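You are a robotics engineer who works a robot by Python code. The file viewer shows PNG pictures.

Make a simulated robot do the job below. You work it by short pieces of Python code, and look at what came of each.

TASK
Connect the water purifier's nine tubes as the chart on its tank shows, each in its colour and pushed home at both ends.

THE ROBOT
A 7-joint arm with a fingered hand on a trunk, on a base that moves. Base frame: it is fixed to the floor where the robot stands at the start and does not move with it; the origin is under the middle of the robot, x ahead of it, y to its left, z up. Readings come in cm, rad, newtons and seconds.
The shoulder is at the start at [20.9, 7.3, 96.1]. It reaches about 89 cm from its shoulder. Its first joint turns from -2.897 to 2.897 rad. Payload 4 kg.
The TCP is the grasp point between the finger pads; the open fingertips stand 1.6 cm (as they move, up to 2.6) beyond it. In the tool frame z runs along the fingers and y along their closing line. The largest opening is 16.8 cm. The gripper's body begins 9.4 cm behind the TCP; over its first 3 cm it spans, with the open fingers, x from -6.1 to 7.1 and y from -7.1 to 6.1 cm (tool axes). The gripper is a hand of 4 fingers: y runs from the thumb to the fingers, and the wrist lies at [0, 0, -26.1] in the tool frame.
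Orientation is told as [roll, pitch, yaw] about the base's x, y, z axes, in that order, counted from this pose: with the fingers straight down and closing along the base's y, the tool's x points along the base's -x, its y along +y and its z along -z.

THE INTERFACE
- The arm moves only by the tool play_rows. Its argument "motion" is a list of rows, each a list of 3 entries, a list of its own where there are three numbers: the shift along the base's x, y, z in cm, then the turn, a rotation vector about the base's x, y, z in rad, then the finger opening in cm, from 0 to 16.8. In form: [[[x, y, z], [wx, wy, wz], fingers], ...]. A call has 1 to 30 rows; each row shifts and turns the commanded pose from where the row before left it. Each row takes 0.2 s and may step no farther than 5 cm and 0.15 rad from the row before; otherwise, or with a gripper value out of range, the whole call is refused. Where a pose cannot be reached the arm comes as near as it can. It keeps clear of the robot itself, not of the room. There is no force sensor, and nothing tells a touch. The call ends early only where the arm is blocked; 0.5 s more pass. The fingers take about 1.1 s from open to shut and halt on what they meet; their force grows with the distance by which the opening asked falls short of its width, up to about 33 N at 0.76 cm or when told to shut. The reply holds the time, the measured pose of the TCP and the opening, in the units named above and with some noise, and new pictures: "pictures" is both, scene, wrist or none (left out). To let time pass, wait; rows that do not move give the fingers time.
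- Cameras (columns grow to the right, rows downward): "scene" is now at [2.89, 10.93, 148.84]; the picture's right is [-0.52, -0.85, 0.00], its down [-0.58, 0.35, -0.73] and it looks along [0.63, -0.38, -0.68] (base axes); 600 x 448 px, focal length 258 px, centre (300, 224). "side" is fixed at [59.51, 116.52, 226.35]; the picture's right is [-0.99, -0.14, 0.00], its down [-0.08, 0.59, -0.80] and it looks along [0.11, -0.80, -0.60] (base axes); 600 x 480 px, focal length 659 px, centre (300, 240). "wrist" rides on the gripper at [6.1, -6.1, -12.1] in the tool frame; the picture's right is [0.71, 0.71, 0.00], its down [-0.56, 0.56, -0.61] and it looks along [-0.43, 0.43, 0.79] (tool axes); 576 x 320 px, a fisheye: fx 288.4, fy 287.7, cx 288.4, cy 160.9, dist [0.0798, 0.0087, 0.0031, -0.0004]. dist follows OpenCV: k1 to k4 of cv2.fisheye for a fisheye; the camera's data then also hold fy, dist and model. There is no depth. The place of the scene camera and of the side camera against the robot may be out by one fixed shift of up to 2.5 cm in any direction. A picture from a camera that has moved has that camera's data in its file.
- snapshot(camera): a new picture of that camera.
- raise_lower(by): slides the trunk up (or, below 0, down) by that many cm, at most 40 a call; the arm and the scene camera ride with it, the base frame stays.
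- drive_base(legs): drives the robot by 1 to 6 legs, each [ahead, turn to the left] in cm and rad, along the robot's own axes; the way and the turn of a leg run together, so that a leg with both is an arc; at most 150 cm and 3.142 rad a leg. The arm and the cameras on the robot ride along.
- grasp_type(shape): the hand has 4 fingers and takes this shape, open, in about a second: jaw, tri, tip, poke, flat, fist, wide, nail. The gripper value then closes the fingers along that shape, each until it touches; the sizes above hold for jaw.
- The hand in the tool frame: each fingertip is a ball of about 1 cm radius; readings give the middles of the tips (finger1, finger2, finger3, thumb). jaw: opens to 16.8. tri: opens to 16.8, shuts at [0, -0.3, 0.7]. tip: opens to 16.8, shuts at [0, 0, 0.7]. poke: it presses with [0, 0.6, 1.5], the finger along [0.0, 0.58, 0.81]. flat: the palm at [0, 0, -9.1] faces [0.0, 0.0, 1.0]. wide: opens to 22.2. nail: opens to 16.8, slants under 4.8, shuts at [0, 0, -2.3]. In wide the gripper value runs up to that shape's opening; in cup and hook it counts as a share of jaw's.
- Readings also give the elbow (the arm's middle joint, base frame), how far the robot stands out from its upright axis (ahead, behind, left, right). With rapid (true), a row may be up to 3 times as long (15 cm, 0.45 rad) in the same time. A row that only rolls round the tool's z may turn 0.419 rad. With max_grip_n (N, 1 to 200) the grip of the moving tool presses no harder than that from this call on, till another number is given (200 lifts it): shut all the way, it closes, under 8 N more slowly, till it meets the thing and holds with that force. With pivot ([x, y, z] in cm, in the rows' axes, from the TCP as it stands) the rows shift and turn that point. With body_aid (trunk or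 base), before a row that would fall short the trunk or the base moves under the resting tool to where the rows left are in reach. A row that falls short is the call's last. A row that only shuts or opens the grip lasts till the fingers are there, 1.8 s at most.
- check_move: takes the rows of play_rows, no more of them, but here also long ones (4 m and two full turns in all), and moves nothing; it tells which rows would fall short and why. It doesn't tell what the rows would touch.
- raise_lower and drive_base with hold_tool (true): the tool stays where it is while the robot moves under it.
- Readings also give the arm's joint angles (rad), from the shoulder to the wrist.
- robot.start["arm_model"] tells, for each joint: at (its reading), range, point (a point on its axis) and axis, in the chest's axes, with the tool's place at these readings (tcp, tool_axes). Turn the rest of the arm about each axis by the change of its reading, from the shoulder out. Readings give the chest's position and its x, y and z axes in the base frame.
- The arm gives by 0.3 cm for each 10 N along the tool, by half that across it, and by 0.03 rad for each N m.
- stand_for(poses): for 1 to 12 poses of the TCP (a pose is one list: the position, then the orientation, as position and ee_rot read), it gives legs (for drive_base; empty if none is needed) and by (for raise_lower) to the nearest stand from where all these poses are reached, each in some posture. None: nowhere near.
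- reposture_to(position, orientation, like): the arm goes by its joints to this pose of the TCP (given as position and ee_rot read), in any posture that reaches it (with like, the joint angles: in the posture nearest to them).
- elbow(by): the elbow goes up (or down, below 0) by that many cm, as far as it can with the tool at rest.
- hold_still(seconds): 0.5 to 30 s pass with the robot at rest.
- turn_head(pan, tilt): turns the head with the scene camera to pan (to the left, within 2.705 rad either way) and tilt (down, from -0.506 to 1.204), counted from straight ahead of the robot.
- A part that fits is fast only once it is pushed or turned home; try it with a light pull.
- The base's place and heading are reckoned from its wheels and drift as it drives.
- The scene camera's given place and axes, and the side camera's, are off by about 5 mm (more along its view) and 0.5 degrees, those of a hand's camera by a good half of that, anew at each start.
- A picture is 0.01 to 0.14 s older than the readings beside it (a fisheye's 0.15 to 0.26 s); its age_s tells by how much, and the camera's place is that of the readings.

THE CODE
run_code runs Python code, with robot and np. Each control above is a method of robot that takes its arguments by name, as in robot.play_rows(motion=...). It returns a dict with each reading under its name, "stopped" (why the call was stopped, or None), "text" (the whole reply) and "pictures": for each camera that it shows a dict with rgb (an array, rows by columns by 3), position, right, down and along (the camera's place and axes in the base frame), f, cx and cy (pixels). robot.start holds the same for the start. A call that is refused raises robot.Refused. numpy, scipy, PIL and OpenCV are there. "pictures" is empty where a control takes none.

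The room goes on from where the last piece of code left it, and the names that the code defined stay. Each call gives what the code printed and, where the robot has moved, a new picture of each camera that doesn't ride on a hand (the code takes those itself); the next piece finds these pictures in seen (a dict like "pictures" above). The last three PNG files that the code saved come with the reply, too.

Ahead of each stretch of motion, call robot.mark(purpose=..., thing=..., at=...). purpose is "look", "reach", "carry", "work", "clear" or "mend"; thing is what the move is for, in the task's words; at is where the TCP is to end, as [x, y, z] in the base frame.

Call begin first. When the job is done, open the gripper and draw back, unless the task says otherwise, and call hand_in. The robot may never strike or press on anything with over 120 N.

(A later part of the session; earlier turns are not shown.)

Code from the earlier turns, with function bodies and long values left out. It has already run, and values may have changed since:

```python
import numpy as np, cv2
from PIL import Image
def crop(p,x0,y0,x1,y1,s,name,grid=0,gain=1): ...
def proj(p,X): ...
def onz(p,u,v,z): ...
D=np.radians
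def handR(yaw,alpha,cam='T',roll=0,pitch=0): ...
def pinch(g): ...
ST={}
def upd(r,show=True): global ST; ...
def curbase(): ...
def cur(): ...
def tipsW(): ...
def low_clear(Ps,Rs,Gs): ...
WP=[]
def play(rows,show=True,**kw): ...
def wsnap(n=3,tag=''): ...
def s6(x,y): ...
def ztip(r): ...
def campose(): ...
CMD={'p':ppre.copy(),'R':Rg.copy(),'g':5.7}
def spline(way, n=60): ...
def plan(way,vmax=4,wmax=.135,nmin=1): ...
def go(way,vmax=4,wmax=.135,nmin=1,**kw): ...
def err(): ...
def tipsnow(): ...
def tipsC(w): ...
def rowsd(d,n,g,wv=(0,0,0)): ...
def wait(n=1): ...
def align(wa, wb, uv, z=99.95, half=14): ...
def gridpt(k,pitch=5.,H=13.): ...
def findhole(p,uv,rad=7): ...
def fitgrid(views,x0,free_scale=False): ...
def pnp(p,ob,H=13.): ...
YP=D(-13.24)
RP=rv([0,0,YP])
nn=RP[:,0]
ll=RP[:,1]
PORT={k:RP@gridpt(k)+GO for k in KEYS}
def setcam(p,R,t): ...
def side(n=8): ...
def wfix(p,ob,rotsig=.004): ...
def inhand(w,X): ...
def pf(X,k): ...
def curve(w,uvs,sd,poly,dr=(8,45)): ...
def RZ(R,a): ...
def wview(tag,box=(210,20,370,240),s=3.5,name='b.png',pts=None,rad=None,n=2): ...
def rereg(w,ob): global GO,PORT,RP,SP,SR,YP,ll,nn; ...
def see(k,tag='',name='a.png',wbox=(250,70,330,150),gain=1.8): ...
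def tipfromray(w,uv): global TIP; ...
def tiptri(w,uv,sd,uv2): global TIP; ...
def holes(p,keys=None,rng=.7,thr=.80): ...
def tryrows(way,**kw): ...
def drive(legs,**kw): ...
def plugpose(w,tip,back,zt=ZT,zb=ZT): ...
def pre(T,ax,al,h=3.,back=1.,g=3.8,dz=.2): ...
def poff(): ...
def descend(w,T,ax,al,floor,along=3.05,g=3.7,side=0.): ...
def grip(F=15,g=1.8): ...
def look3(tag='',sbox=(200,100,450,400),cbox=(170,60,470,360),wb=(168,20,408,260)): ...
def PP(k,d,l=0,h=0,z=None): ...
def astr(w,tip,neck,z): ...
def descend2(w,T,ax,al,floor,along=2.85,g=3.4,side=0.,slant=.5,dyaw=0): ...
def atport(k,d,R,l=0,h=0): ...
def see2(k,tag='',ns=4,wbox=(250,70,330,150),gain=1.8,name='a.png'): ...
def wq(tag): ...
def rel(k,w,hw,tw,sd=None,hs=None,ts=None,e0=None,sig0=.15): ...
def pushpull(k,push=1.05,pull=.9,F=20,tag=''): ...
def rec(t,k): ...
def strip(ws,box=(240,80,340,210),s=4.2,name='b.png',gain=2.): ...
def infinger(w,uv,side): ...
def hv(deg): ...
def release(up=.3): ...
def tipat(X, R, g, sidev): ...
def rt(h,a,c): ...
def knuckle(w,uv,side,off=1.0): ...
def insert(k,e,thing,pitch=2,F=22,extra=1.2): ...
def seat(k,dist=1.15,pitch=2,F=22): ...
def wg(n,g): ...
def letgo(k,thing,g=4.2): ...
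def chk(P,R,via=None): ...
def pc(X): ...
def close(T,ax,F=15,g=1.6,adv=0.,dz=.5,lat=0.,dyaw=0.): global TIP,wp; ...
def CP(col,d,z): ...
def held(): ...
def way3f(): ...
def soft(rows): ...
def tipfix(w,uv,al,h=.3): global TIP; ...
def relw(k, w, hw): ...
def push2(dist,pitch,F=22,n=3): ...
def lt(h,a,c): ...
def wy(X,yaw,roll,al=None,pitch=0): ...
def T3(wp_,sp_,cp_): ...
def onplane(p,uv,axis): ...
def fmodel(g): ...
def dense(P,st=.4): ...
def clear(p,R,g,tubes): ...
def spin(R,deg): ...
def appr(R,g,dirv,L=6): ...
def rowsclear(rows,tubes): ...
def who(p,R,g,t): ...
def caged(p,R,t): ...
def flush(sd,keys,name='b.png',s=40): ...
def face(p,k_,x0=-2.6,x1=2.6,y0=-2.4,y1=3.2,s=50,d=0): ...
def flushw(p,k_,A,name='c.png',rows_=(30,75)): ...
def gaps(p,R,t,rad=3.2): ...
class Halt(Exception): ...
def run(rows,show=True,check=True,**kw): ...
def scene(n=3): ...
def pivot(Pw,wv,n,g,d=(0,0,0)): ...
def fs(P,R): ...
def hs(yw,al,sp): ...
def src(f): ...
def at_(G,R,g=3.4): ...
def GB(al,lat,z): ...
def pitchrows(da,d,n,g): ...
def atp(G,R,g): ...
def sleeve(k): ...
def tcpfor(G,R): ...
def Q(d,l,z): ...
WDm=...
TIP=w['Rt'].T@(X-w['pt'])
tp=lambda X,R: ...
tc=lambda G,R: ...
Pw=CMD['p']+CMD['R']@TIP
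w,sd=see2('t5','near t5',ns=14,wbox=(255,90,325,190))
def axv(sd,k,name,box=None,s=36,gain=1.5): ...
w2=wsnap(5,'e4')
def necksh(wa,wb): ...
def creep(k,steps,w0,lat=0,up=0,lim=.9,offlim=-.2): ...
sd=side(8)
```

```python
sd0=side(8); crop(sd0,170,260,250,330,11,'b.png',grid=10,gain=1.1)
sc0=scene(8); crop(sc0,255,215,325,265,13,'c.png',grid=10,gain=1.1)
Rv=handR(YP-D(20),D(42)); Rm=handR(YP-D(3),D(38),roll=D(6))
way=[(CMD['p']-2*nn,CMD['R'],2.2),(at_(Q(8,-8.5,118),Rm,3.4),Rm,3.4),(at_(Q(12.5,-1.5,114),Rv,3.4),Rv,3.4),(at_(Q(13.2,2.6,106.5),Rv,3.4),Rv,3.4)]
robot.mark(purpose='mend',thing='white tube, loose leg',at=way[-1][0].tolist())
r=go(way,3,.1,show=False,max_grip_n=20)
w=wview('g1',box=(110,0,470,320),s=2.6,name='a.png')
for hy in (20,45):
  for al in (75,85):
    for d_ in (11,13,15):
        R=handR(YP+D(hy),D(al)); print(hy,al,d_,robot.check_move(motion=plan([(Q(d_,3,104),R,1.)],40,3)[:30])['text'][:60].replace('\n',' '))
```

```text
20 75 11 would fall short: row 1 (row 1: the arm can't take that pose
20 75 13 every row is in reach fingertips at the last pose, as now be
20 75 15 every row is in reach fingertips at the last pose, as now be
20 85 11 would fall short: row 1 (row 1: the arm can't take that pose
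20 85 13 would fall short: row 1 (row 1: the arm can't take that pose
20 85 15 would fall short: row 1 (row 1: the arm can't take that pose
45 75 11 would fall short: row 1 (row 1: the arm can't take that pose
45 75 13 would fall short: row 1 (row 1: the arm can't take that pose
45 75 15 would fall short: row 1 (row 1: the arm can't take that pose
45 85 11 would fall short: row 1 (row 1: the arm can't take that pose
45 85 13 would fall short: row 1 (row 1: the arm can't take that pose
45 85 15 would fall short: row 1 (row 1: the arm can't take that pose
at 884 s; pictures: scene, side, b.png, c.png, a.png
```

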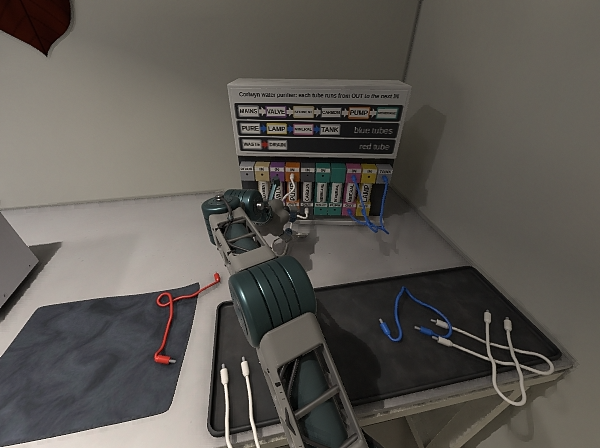

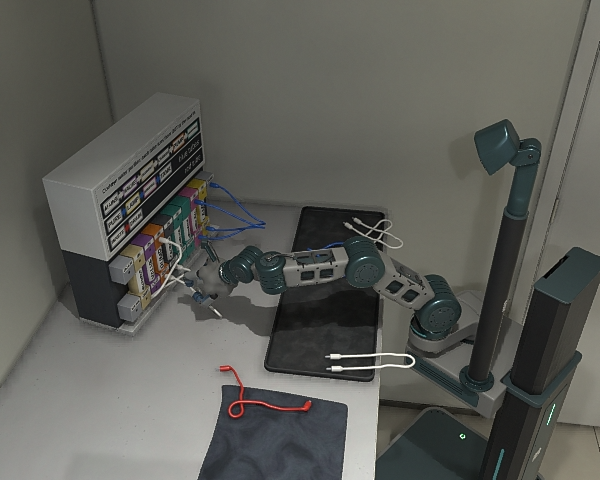

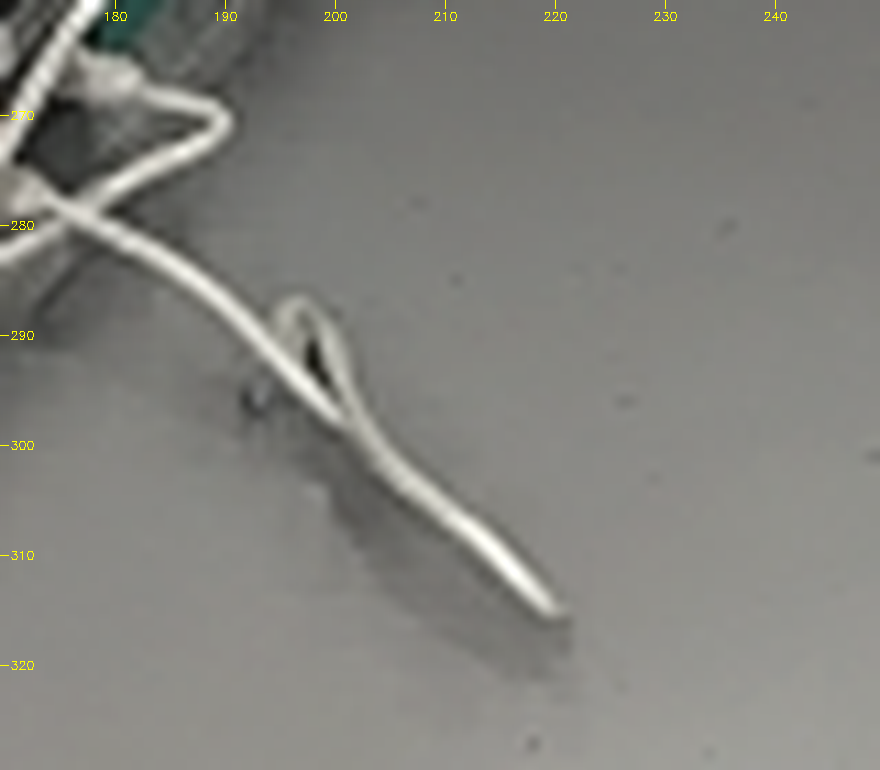

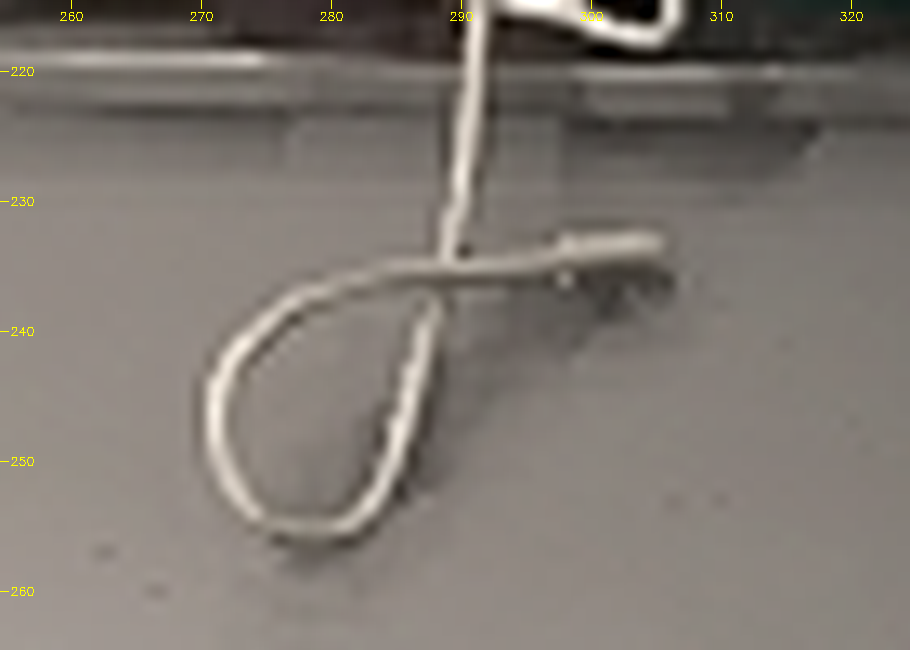

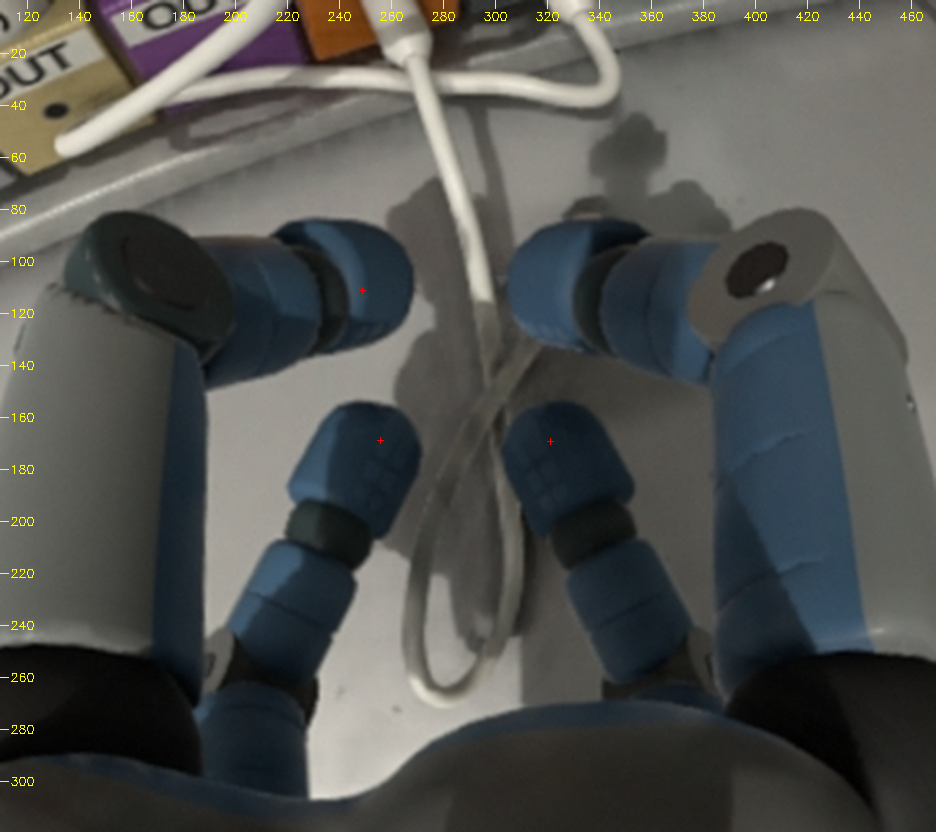

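```python
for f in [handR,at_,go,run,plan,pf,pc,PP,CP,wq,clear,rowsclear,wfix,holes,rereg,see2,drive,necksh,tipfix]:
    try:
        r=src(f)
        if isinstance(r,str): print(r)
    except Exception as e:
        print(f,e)
sd=side(8); sc=scene(3); w=wsnap(2,'now')
crop(sd,140,220,380,400,4,'a.png',grid=20,gain=1.3); crop(sc,200,130,420,300,4,'b.png',grid=20,gain=1.3); crop(w,0,0,576,320,1.8,'c.png',grid=40,gain=1.5)
```

```text
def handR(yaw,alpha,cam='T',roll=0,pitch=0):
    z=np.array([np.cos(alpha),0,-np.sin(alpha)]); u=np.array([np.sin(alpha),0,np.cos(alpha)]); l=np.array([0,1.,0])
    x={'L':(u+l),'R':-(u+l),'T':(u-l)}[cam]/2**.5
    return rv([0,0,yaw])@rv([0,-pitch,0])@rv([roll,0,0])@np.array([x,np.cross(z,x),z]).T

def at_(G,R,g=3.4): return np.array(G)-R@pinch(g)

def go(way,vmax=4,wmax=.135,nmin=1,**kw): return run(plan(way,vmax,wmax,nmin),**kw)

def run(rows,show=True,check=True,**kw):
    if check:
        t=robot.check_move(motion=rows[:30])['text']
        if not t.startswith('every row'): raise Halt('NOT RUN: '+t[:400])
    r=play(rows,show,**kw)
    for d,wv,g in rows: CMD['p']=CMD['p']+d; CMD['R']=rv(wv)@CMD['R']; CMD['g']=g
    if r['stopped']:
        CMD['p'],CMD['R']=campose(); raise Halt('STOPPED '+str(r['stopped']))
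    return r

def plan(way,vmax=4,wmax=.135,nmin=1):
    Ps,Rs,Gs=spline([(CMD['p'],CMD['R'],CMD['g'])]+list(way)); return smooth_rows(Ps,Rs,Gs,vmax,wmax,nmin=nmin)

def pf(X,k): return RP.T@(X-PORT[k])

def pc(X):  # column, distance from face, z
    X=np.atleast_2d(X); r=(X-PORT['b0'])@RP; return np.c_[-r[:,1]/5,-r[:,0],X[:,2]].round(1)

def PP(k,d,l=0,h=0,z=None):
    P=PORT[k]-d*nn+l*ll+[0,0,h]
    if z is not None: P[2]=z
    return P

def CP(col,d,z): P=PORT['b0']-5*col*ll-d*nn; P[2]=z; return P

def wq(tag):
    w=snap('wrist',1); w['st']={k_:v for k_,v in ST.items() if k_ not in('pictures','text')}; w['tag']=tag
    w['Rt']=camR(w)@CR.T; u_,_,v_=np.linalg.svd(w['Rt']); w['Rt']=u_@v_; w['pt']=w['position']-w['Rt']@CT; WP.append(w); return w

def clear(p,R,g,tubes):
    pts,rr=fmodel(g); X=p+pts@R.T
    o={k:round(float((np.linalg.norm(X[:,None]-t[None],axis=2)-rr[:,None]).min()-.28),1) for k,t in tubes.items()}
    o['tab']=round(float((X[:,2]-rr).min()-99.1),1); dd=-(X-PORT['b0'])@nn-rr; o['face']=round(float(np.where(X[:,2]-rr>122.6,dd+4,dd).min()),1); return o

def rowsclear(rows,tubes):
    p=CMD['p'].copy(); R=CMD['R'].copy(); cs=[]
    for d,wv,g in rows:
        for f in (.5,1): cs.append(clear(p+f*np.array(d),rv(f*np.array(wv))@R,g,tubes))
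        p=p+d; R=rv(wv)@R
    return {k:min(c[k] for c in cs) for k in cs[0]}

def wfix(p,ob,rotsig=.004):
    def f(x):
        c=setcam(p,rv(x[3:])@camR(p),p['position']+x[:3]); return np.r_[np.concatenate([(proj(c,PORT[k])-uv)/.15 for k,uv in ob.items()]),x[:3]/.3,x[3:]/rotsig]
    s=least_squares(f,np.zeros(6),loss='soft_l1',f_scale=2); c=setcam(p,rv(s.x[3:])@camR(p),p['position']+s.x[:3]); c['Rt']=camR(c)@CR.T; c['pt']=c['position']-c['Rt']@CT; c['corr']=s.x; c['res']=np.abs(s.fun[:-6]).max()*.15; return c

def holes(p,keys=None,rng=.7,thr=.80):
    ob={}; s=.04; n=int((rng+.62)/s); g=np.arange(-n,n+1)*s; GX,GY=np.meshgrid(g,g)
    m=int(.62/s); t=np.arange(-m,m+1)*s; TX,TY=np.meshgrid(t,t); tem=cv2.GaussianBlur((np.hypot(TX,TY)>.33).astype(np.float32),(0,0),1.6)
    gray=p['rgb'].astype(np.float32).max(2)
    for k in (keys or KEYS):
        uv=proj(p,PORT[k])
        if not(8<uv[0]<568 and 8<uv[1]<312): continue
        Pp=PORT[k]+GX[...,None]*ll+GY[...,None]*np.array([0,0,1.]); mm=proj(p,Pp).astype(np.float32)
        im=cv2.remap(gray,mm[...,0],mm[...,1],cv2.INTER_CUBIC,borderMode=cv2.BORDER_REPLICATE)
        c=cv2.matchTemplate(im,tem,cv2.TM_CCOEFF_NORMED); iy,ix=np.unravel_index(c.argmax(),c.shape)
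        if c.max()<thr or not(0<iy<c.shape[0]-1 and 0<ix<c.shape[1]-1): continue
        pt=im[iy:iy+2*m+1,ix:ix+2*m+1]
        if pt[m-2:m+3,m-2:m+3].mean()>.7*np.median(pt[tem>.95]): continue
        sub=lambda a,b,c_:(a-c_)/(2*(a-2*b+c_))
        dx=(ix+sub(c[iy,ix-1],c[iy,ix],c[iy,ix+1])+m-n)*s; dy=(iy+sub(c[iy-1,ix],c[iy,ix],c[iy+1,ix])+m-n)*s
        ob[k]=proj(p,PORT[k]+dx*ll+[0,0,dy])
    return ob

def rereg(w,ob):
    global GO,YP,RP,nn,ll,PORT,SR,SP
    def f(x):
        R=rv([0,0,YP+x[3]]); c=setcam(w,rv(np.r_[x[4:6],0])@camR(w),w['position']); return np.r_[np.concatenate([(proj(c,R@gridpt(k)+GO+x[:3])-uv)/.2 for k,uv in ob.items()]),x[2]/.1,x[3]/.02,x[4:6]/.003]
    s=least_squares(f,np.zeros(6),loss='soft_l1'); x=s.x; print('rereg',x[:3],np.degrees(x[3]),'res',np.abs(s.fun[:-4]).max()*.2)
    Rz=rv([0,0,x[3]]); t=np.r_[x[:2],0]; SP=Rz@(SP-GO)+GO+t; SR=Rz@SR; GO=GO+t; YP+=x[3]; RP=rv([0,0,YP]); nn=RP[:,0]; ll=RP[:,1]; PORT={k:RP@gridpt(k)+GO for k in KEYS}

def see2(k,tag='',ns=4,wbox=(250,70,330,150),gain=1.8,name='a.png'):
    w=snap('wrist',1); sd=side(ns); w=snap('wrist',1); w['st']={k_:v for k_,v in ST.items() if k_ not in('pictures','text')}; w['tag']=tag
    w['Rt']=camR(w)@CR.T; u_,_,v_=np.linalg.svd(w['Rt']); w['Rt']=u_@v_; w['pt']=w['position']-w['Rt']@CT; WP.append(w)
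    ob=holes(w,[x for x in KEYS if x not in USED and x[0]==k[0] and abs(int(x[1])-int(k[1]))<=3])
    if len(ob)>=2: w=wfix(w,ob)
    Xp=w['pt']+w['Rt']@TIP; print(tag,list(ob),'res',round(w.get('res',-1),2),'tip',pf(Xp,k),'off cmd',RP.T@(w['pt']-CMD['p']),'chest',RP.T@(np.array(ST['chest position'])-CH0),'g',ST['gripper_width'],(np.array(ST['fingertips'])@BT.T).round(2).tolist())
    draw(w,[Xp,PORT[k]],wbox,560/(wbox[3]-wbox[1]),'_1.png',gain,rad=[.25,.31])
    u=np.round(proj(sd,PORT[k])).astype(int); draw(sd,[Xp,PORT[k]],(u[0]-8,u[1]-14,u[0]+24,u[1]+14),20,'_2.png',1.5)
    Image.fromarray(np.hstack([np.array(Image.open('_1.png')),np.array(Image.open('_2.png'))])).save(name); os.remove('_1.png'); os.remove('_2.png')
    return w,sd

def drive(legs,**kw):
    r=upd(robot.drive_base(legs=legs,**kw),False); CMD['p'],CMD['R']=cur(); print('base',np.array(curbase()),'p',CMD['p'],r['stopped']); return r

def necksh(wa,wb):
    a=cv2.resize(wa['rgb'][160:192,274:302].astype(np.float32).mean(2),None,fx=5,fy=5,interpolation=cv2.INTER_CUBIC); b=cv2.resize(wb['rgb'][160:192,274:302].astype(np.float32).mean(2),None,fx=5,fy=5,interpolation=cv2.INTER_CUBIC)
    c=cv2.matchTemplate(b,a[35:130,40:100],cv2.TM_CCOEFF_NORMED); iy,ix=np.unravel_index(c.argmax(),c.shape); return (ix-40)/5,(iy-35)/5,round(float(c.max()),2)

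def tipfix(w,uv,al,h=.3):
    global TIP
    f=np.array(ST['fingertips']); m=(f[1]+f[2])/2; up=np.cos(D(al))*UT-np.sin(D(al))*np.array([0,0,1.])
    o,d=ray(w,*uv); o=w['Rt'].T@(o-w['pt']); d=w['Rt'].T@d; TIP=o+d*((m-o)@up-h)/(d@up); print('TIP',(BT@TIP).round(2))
at 884 s; pictures: a.png, b.png, c.png
```

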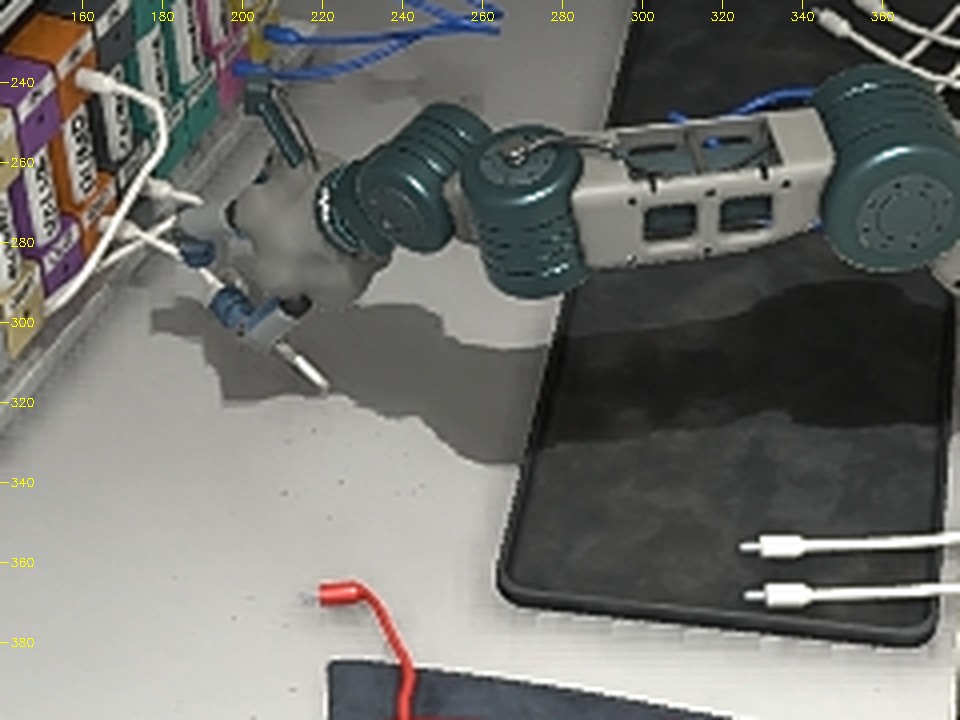

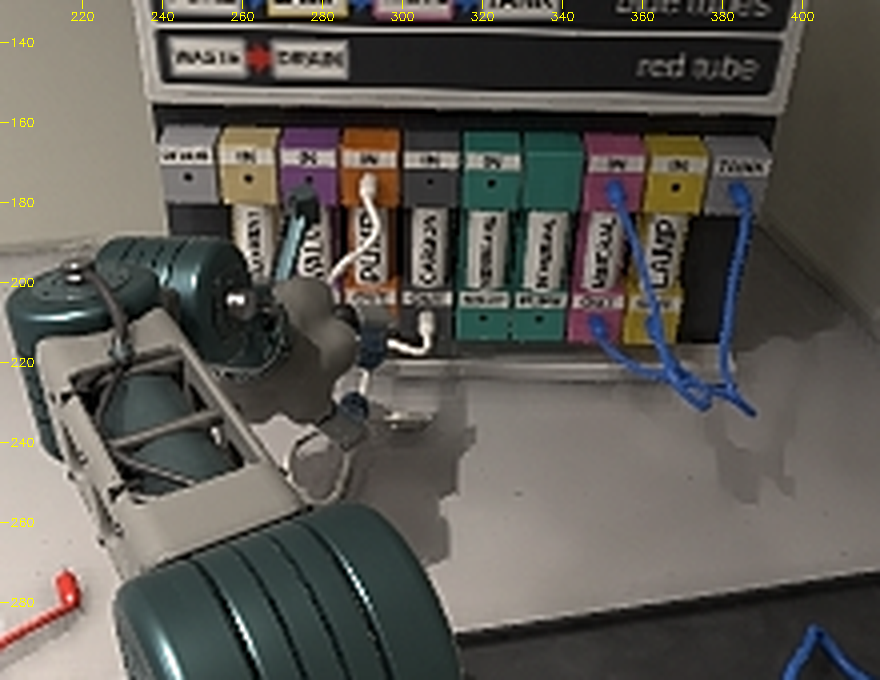

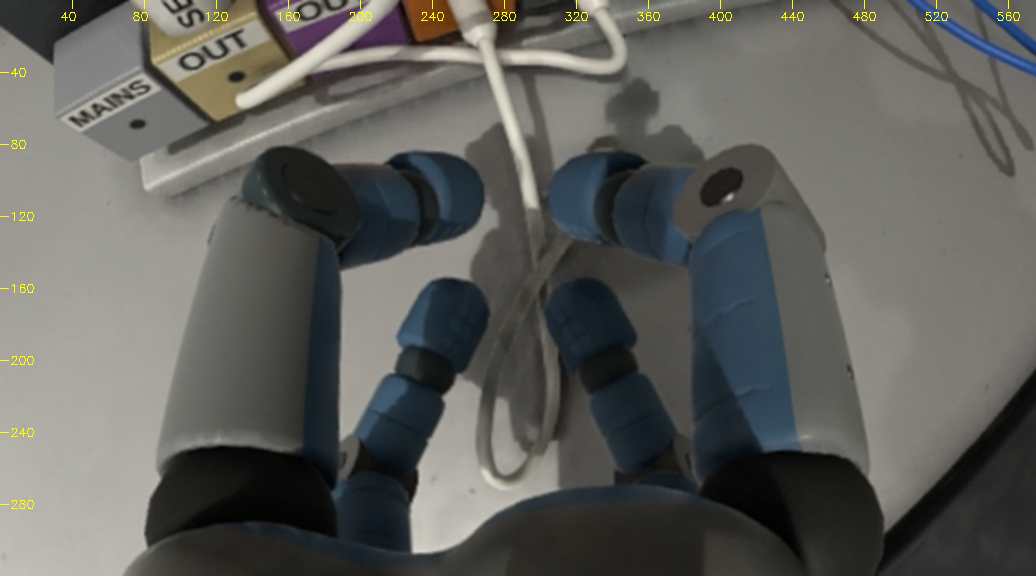

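```python
LL=curve(w,[(300,152),(292,164),(284,177),(278,188),(273,200),(268,225)],sd,[(198,287),(201,294),(204,301),(208,304.5),(214,309),(220,315)])
L2=curve(w,[(300,152),(292,164),(284,177),(278,188),(273,200),(268,225)],sc,[(305,233),(296,234.7),(289,235.3),(280,236.3),(274.5,240),(271,246)])
qq=lambda X: np.c_[-(np.atleast_2d(X)-PORT['b3'])@nn,(np.atleast_2d(X)-PORT['b3'])@ll,np.atleast_2d(X)[:,2]].round(2)
print(qq(LL)); print(qq(L2))
Gt=Q(13.3,2.7,103.5); Rg=handR(YP-D(23),D(42))
robot.mark(purpose='mend',thing='white tube PUMP OUT to MEMBRANE IN',at=list(at_(Gt,Rg)))
go([(at_(Gt+.2*ll+[0,0,.3],Rg,3.4),Rg,3.4)],vmax=1.6,nmin=2,show=False)
w=wview('g2',pts=[Gt])
```

```text
[[ 11.69   0.74 102.65]
 [ 12.37   1.61 103.05]
 [ 13.07   2.45 103.34]
 [ 13.65   3.09 103.5 ]
 [ 14.31   3.67 103.84]
 [ 15.74   4.52 104.03]]
[[ 11.74   0.77 102.93]
 [ 12.4    1.63 103.29]
 [ 13.11   2.46 103.68]
 [ 13.69   3.09 104.03]
 [ 14.32   3.66 103.98]
 [ 15.73   4.5  104.21]]
at 885 s; pictures: scene, side, b.png
```

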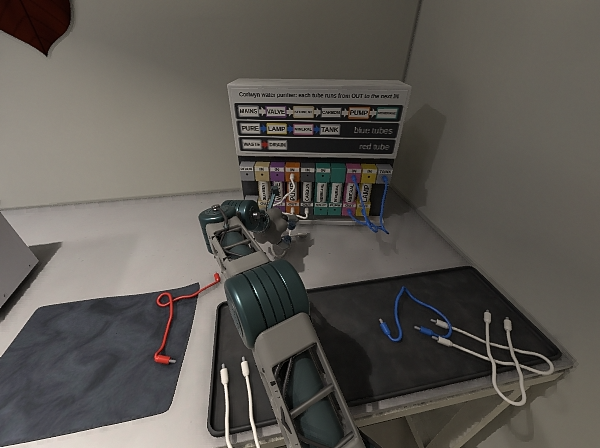

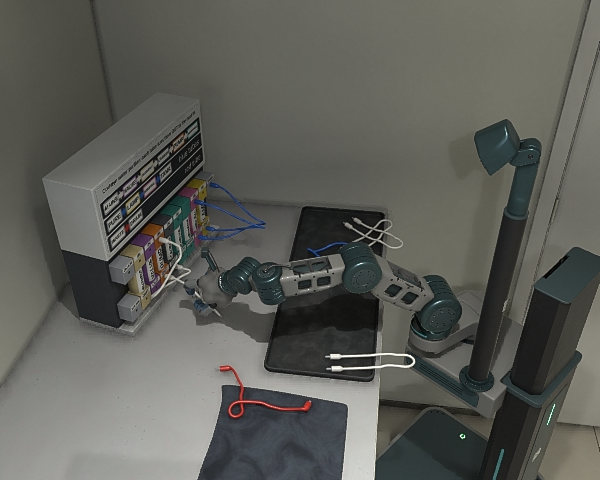

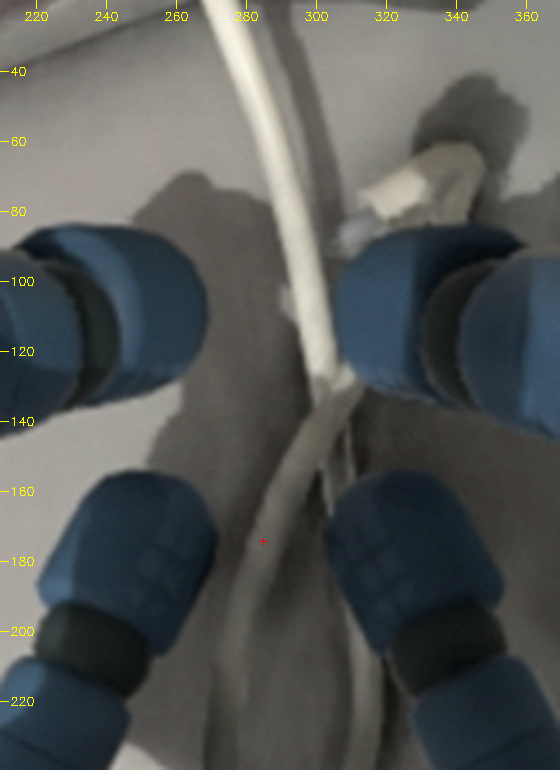

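```python
d=at_(Gt+.25*ll,Rg,1.0)-CMD['p']
run(rowsd(d*.5,1,2.2)+rowsd(d*.5,1,1.0)+wg(2,.5),max_grip_n=10,show=False,check=False); held(); w=wview('g3')
```

```text
t 886.5 d 2.09 g 0.31
at 887 s; pictures: scene, side, b.png
```

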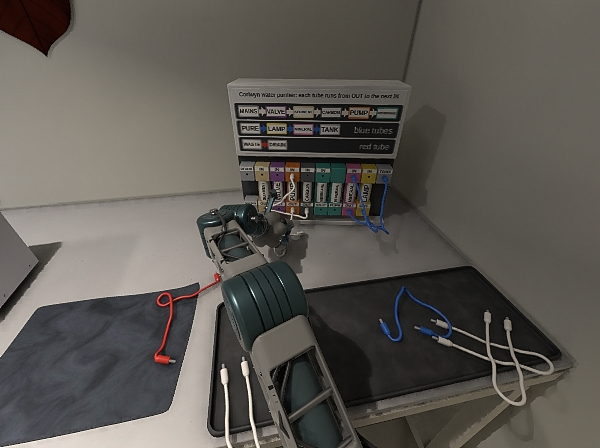

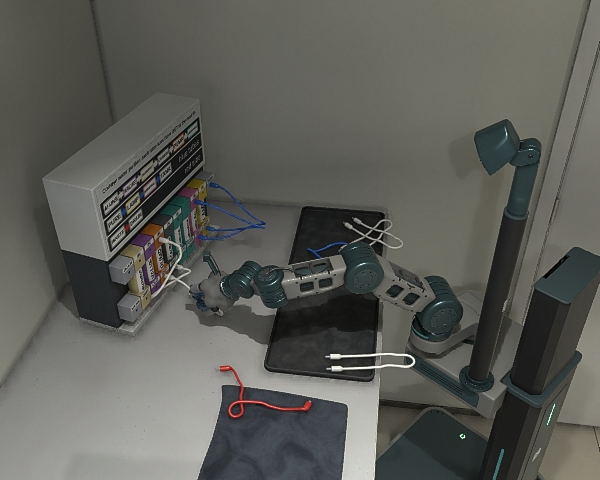

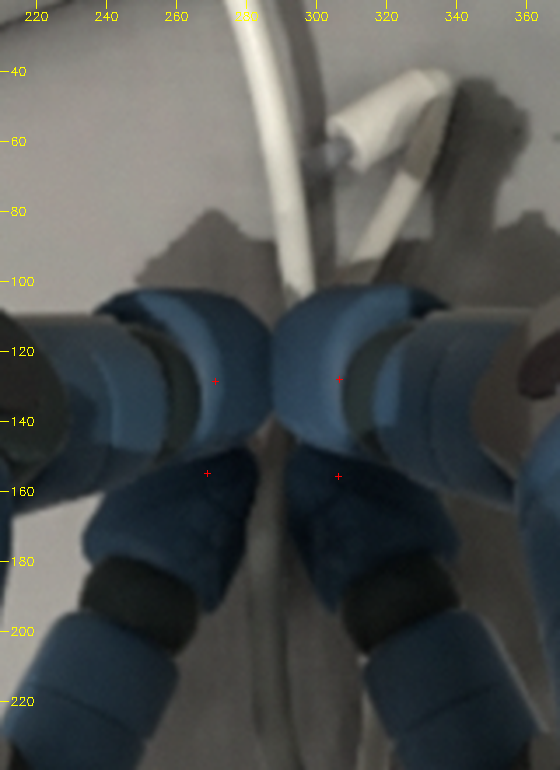

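```python
way=[]
for (d_,l_,z_,yw,al) in [(14.3,2.8,107.5,-22,38),(16.5,1.5,112.5,-12,33),(17,1,114,18,33),(14.3,2.5,111.5,40,36),(13.5,3.8,109,42,38),(14.3,3.8,106,36,41),(14.9,3.2,102.8,33,43),(14.9,2.8,100.6,30,44)]:
    R_=handR(YP+D(yw),D(al)); way.append((at_(Q(d_,l_,z_),R_,.5),R_,.5))
robot.mark(purpose='mend',thing='white tube PUMP OUT to MEMBRANE IN',at=list(way[-1][0]))
rows=plan(way,vmax=2.5); print(len(rows))
run(rows,show=False); held(); w=wview('g4',box=(170,0,410,240),s=3); sd=side(6); crop(sd,140,240,280,345,6,'a.png',grid=10,gain=1.3)
```

```text
17
t 890.5 d 1.63 g 0.42
at 891 s; pictures: scene, side, b.png, a.png
```

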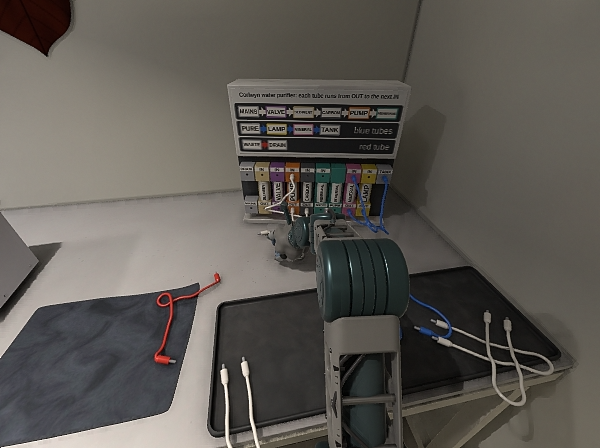

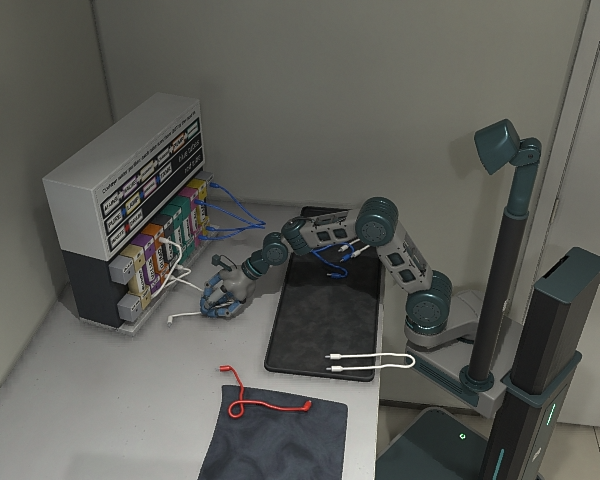

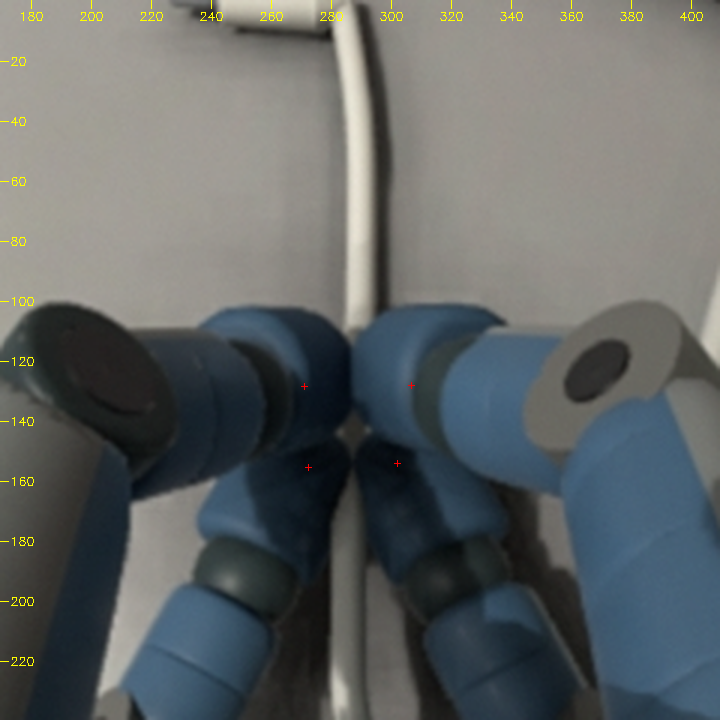

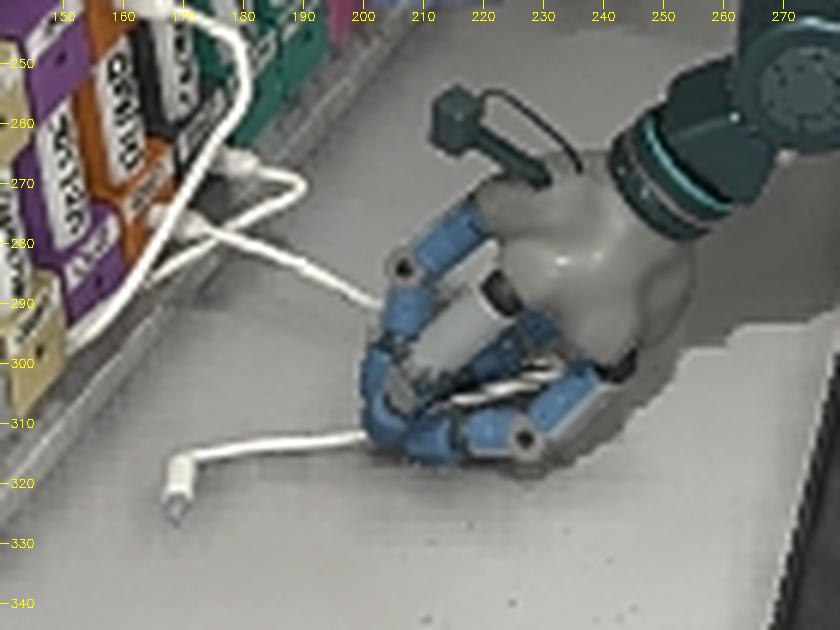

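```python
L=np.array([onz(w,*uv,99.45) for uv in [(285,5),(287,25),(289,50),(290,75),(290,100),(286,200),(285,235)]]); print(qq(L))
L=np.array([onz(sd,*uv,99.45) for uv in [(170.5,315.7),(180,314),(190,313),(200,312.3),(216,306),(230,301)]]); print(qq(L))
print(qq(onz(sd,168.2,326.5,99.75)),qq(onz(w,232,3,99.75)),qq(onz(w,278,4,99.75)))
print(qq(tipsC(w)))
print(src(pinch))
```

```text
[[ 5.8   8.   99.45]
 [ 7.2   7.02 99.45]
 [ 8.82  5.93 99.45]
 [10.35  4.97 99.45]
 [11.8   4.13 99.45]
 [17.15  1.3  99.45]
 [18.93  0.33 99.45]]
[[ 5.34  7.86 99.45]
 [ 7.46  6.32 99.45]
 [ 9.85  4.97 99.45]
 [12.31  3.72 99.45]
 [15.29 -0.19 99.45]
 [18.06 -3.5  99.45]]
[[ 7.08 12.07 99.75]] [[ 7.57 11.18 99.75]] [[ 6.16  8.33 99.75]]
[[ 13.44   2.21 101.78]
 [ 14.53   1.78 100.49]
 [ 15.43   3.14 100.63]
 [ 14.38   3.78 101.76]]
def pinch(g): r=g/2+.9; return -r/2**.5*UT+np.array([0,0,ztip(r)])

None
at 891 s; pictures: none, as the robot has not moved
```

```python
N=Q(5.75,8.03,99.45); hd=YP+D(33); ax=np.array([np.cos(hd),np.sin(hd),0]); Rn=handR(hd,D(45))
def Z(P,z): P=np.array(P,float).copy(); P[2]=z; return P
way=[(at_(Z(N-9.6*ax,100.5),Rn,3.0),Rn,3.0),(at_(Z(N-6*ax,100.3),Rn,3.0),Rn,3.0),(at_(Z(N-2.2*ax,100.25),Rn,3.0),Rn,3.0)]
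rows=plan(way,vmax=2.0); print(len(rows),rowsclear(rows,{'wd':dense(WDm)}))
robot.mark(purpose='reach',thing='white tube PUMP OUT to MEMBRANE IN',at=list(way[-1][0]))
run(rows,show=False); w=wview('g5',box=(190,40,390,240),s=3.6); sd=side(6); crop(sd,140,240,280,345,6,'a.png',grid=10,gain=1.3); print(qq(tipsC(w)))
```

```text
6 {'wd': 1.0, 'tab': 0.1, 'face': 3.6}
[[  4.8    6.18 102.78]
 [  7.03   4.92 100.45]
 [  8.86   7.71 100.28]
 [  6.71   8.99 102.66]]
at 892 s; pictures: scene, side, b.png, a.png
```

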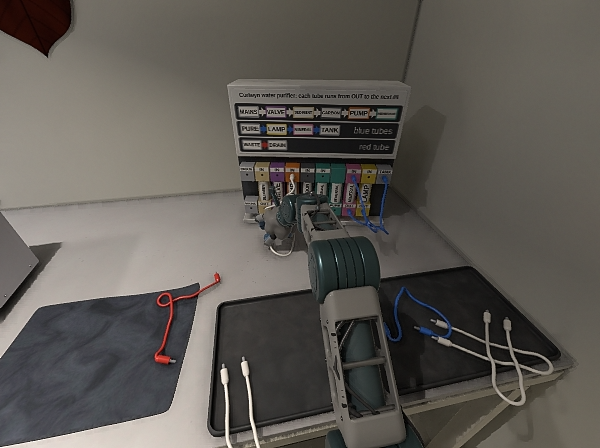

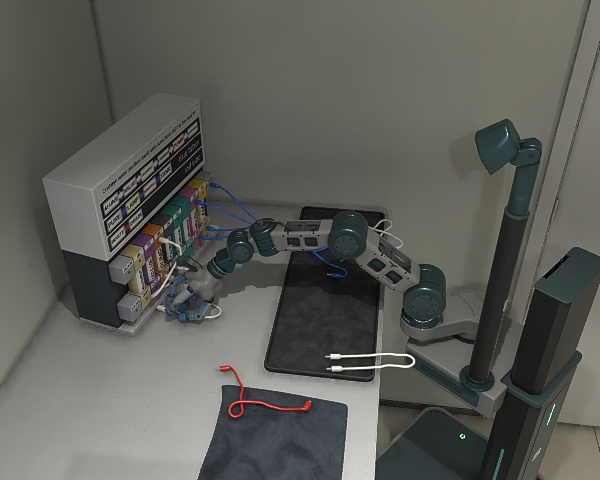

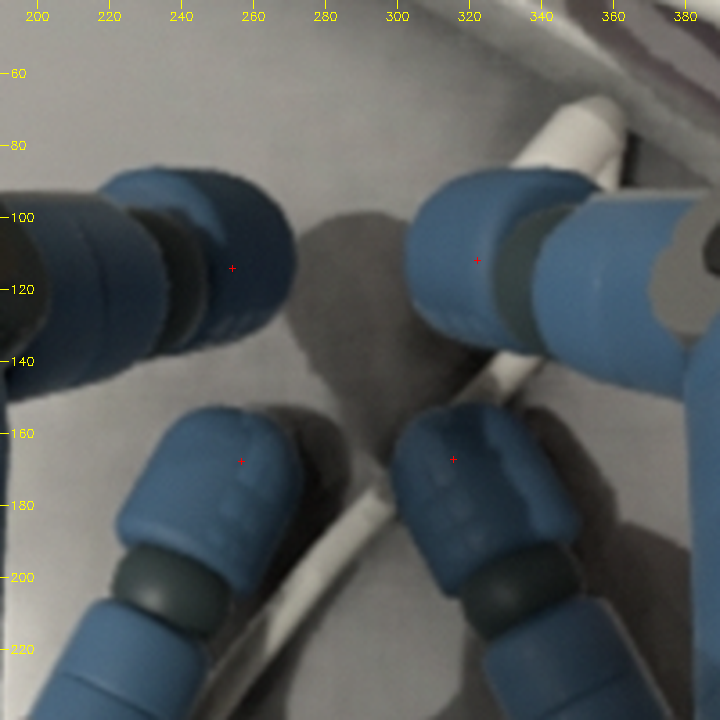

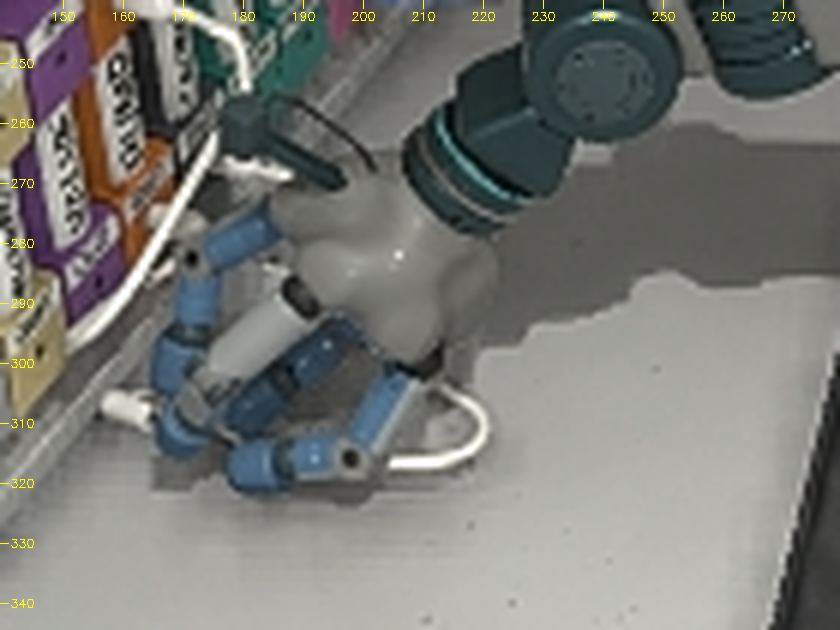

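```python
w=wsnap(3,'g6'); sc=scene(4)
L=np.array([onz(w,*uv,99.45) for uv in [(359,72),(360,90),(335,142),(322,152),(295,178),(270,207),(250,234)]]); print(qq(L))
L=np.array([onz(sd,*uv,99.45) for uv in [(157,307),(178,312),(205,316.8),(213,316.3),(220,311),(217,306)]]); print(qq(L))
crop(w,100,0,480,320,2.6,'b.png',grid=20,gain=1.8); crop(sc,240,190,330,280,9,'a.png',grid=10,gain=1.4)
```

```text
[[ 0.07  5.77 99.45]
 [ 1.13  5.1  99.45]
 [ 4.94  4.7  99.45]
 [ 5.9   5.05 99.45]
 [ 8.11  5.57 99.45]
 [10.37  5.88 99.45]
 [12.38  5.99 99.45]]
[[ 0.03  6.1  99.45]
 [ 6.54  5.8  99.45]
 [14.44  4.84 99.45]
 [16.41  3.87 99.45]
 [17.26  1.25 99.45]
 [15.55 -0.29 99.45]]
at 892 s; pictures: b.png, a.png
```

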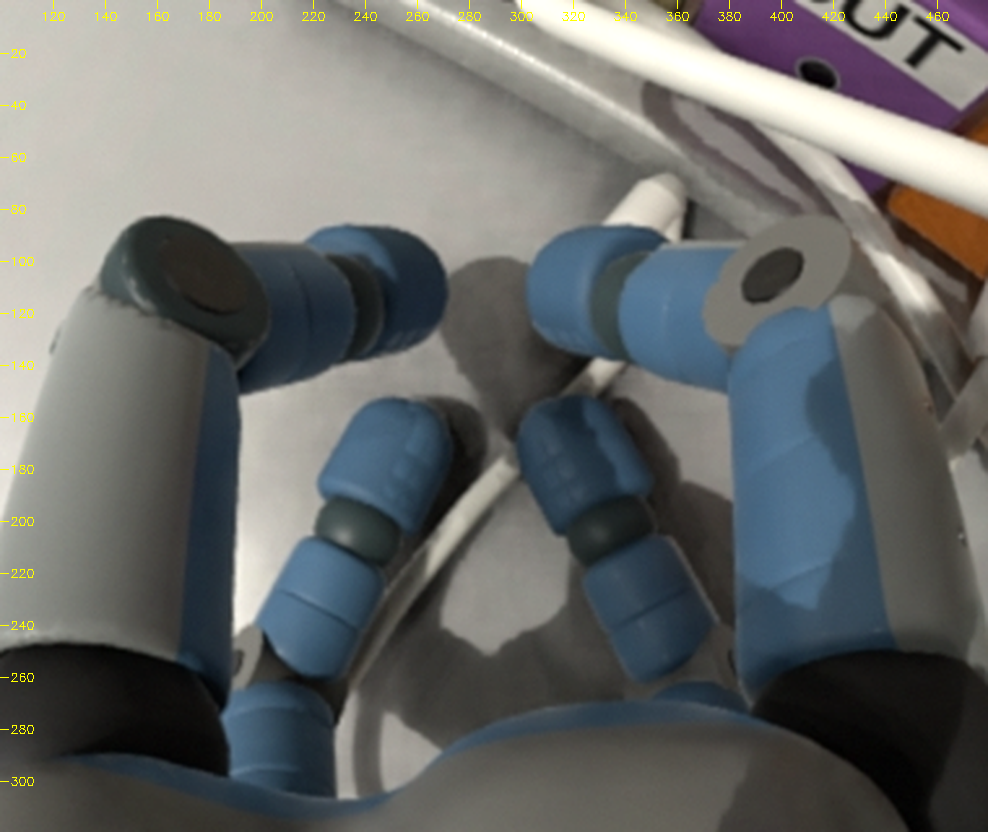

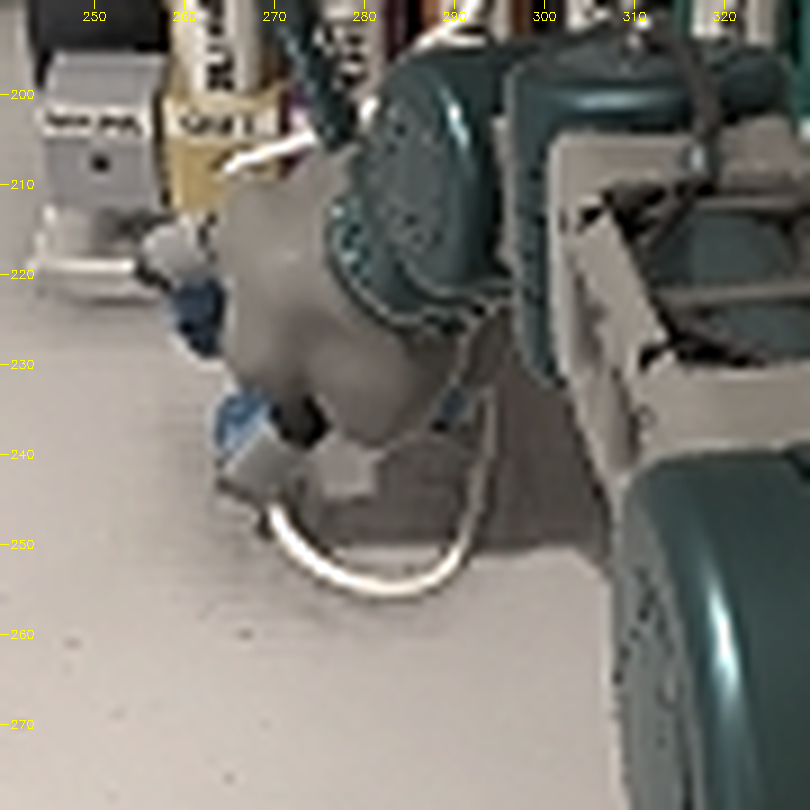

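```python
R1=handR(YP+D(18),D(44)); R2=handR(YP-D(3),D(43))
way=[(at_(Q(8.2,6.0,101.2),R1,3.4),R1,3.4),(at_(Q(7.4,5.4,101.0),R2,3.4),R2,3.4)]
rows=plan(way,vmax=2.0); print(len(rows),rowsclear(rows,{'wd':dense(WDm)}))
robot.mark(purpose='mend',thing='white tube PUMP OUT to MEMBRANE IN',at=list(way[-1][0]))
run(rows,show=False); w=wview('g7',box=(190,20,390,260),s=3.2); sd=side(6); crop(sd,140,240,280,345,6,'a.png',grid=10,gain=1.3); print(qq(tipsC(w)))
```

```text
6 {'wd': 1.0, 'tab': 0.3, 'face': 3.7}
[[  4.83   2.92 103.68]
 [  7.33   3.18 100.98]
 [  7.3    6.76 101.  ]
 [  4.62   6.72 103.7 ]]
at 894 s; pictures: scene, side, b.png, a.png
```

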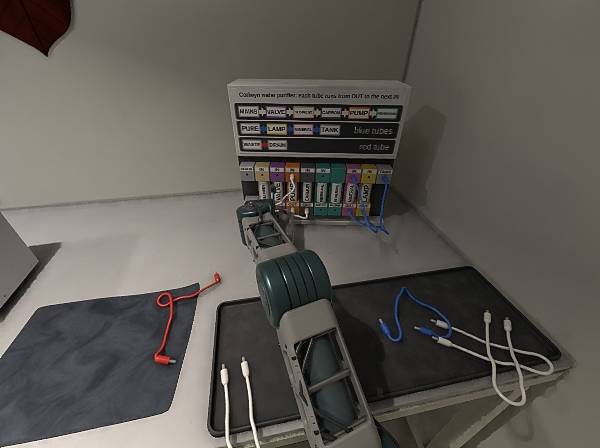

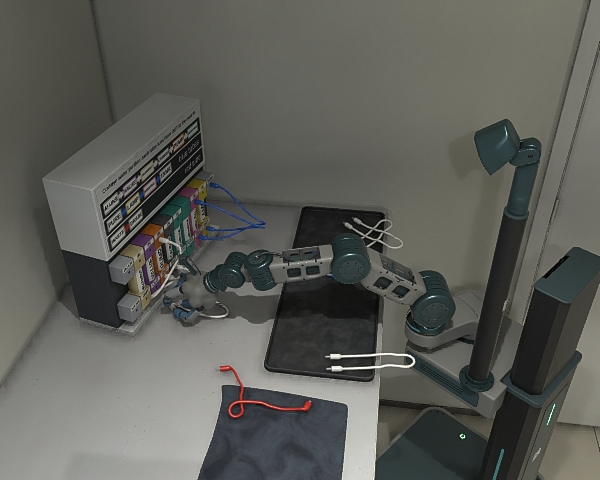

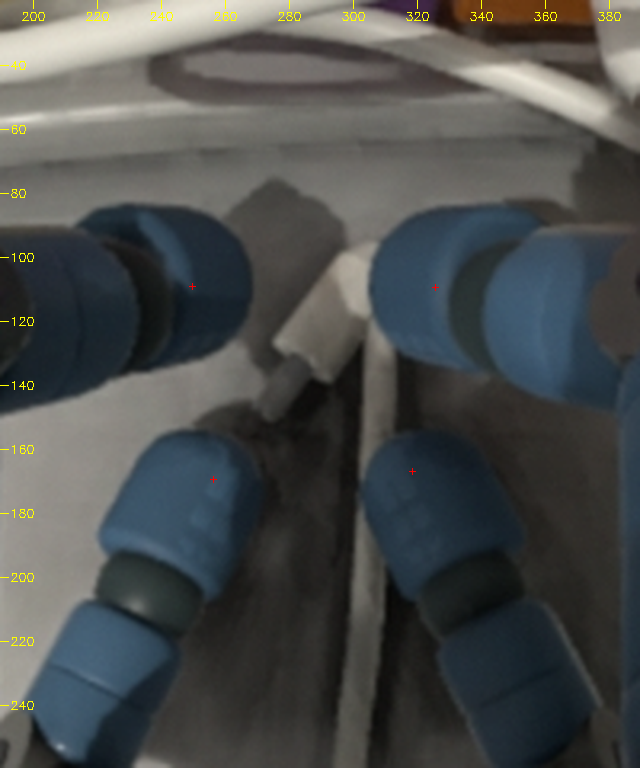

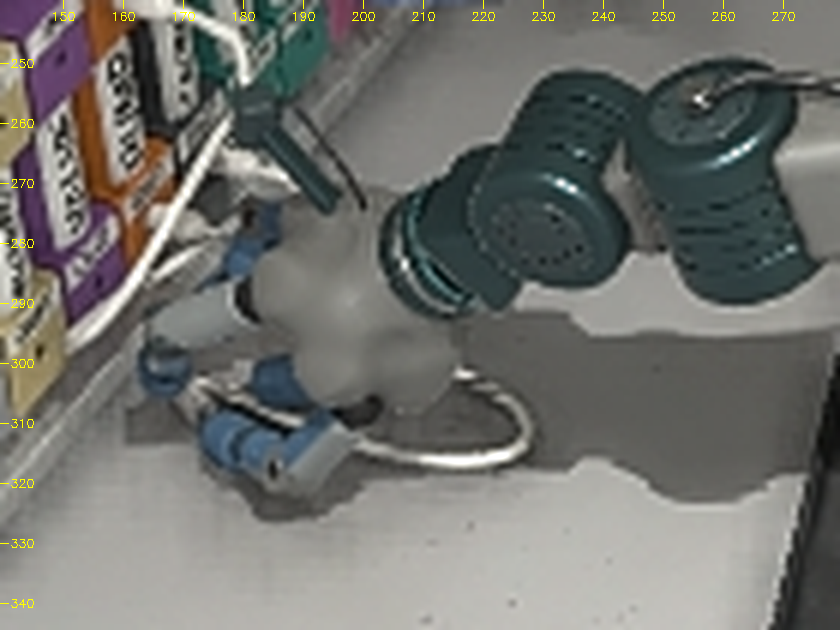

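```python
for z in (99.45,100.): print(qq(np.array([onz(w,*uv,z) for uv in [(304,98),(308,125),(307,150),(305,200),(302,230),(299,258)]])))
print(qq(np.array([onz(w,*uv,99.75) for uv in [(273,149),(284,133),(301,105)]])))
print(qq(curve(w,[(307,150),(305,200),(302,230),(299,258)],sd,[(172,303),(178,305),(184,308.5),(200,313.5),(210,316),(219,316.3)])))
```

```text
[[ 2.51  3.64 99.45]
 [ 4.38  3.5  99.45]
 [ 6.02  3.67 99.45]
 [ 9.16  3.97 99.45]
 [11.    4.26 99.45]
 [12.73  4.53 99.45]]
[[  2.72   3.68 100.  ]
 [  4.54   3.55 100.  ]
 [  6.13   3.71 100.  ]
 [  9.17   4.01 100.  ]
 [ 10.96   4.28 100.  ]
 [ 12.63   4.54 100.  ]]
[[ 5.91  5.8  99.75]
 [ 4.92  5.07 99.75]
 [ 3.1   3.89 99.75]]
[[ 6.06  3.68 99.62]
 [ 9.16  3.97 99.38]
 [10.99  4.26 99.57]
 [12.65  4.54 99.87]]
at 894 s; pictures: none, as the robot has not moved
```

```python
R2=handR(YP-D(5),D(42)); G=Q(7.2,3.8+.35,99.9)   # commanded l reads ~.4 left of the camera's
print(qq(CMD['p']+CMD['R']@pinch(3.4)), qq(tipsC(w)[1:3].mean(0)))
way=[(at_(Z(G,100.6),R2,3.2),R2,3.2),(at_(Z(G,100.1),R2,3.0),R2,3.0)]
rows=plan(way,vmax=1.2); print(len(rows),rowsclear(rows,{'wd':dense(WDm)}))
run(rows,show=False); w=wview('g8',box=(210,60,370,240),s=4); print(qq(tipsC(w)))
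```

```text
[[  7.4   5.4 101. ]] [[  7.32   4.97 100.99]]
2 {'wd': 1.0, 'tab': -0.0, 'face': 3.7}
[[  5.43   2.37 102.43]
 [  7.28   2.66 100.48]
 [  7.05   5.19 100.43]
 [  5.16   5.15 102.55]]
at 895 s; pictures: scene, side, b.png
```

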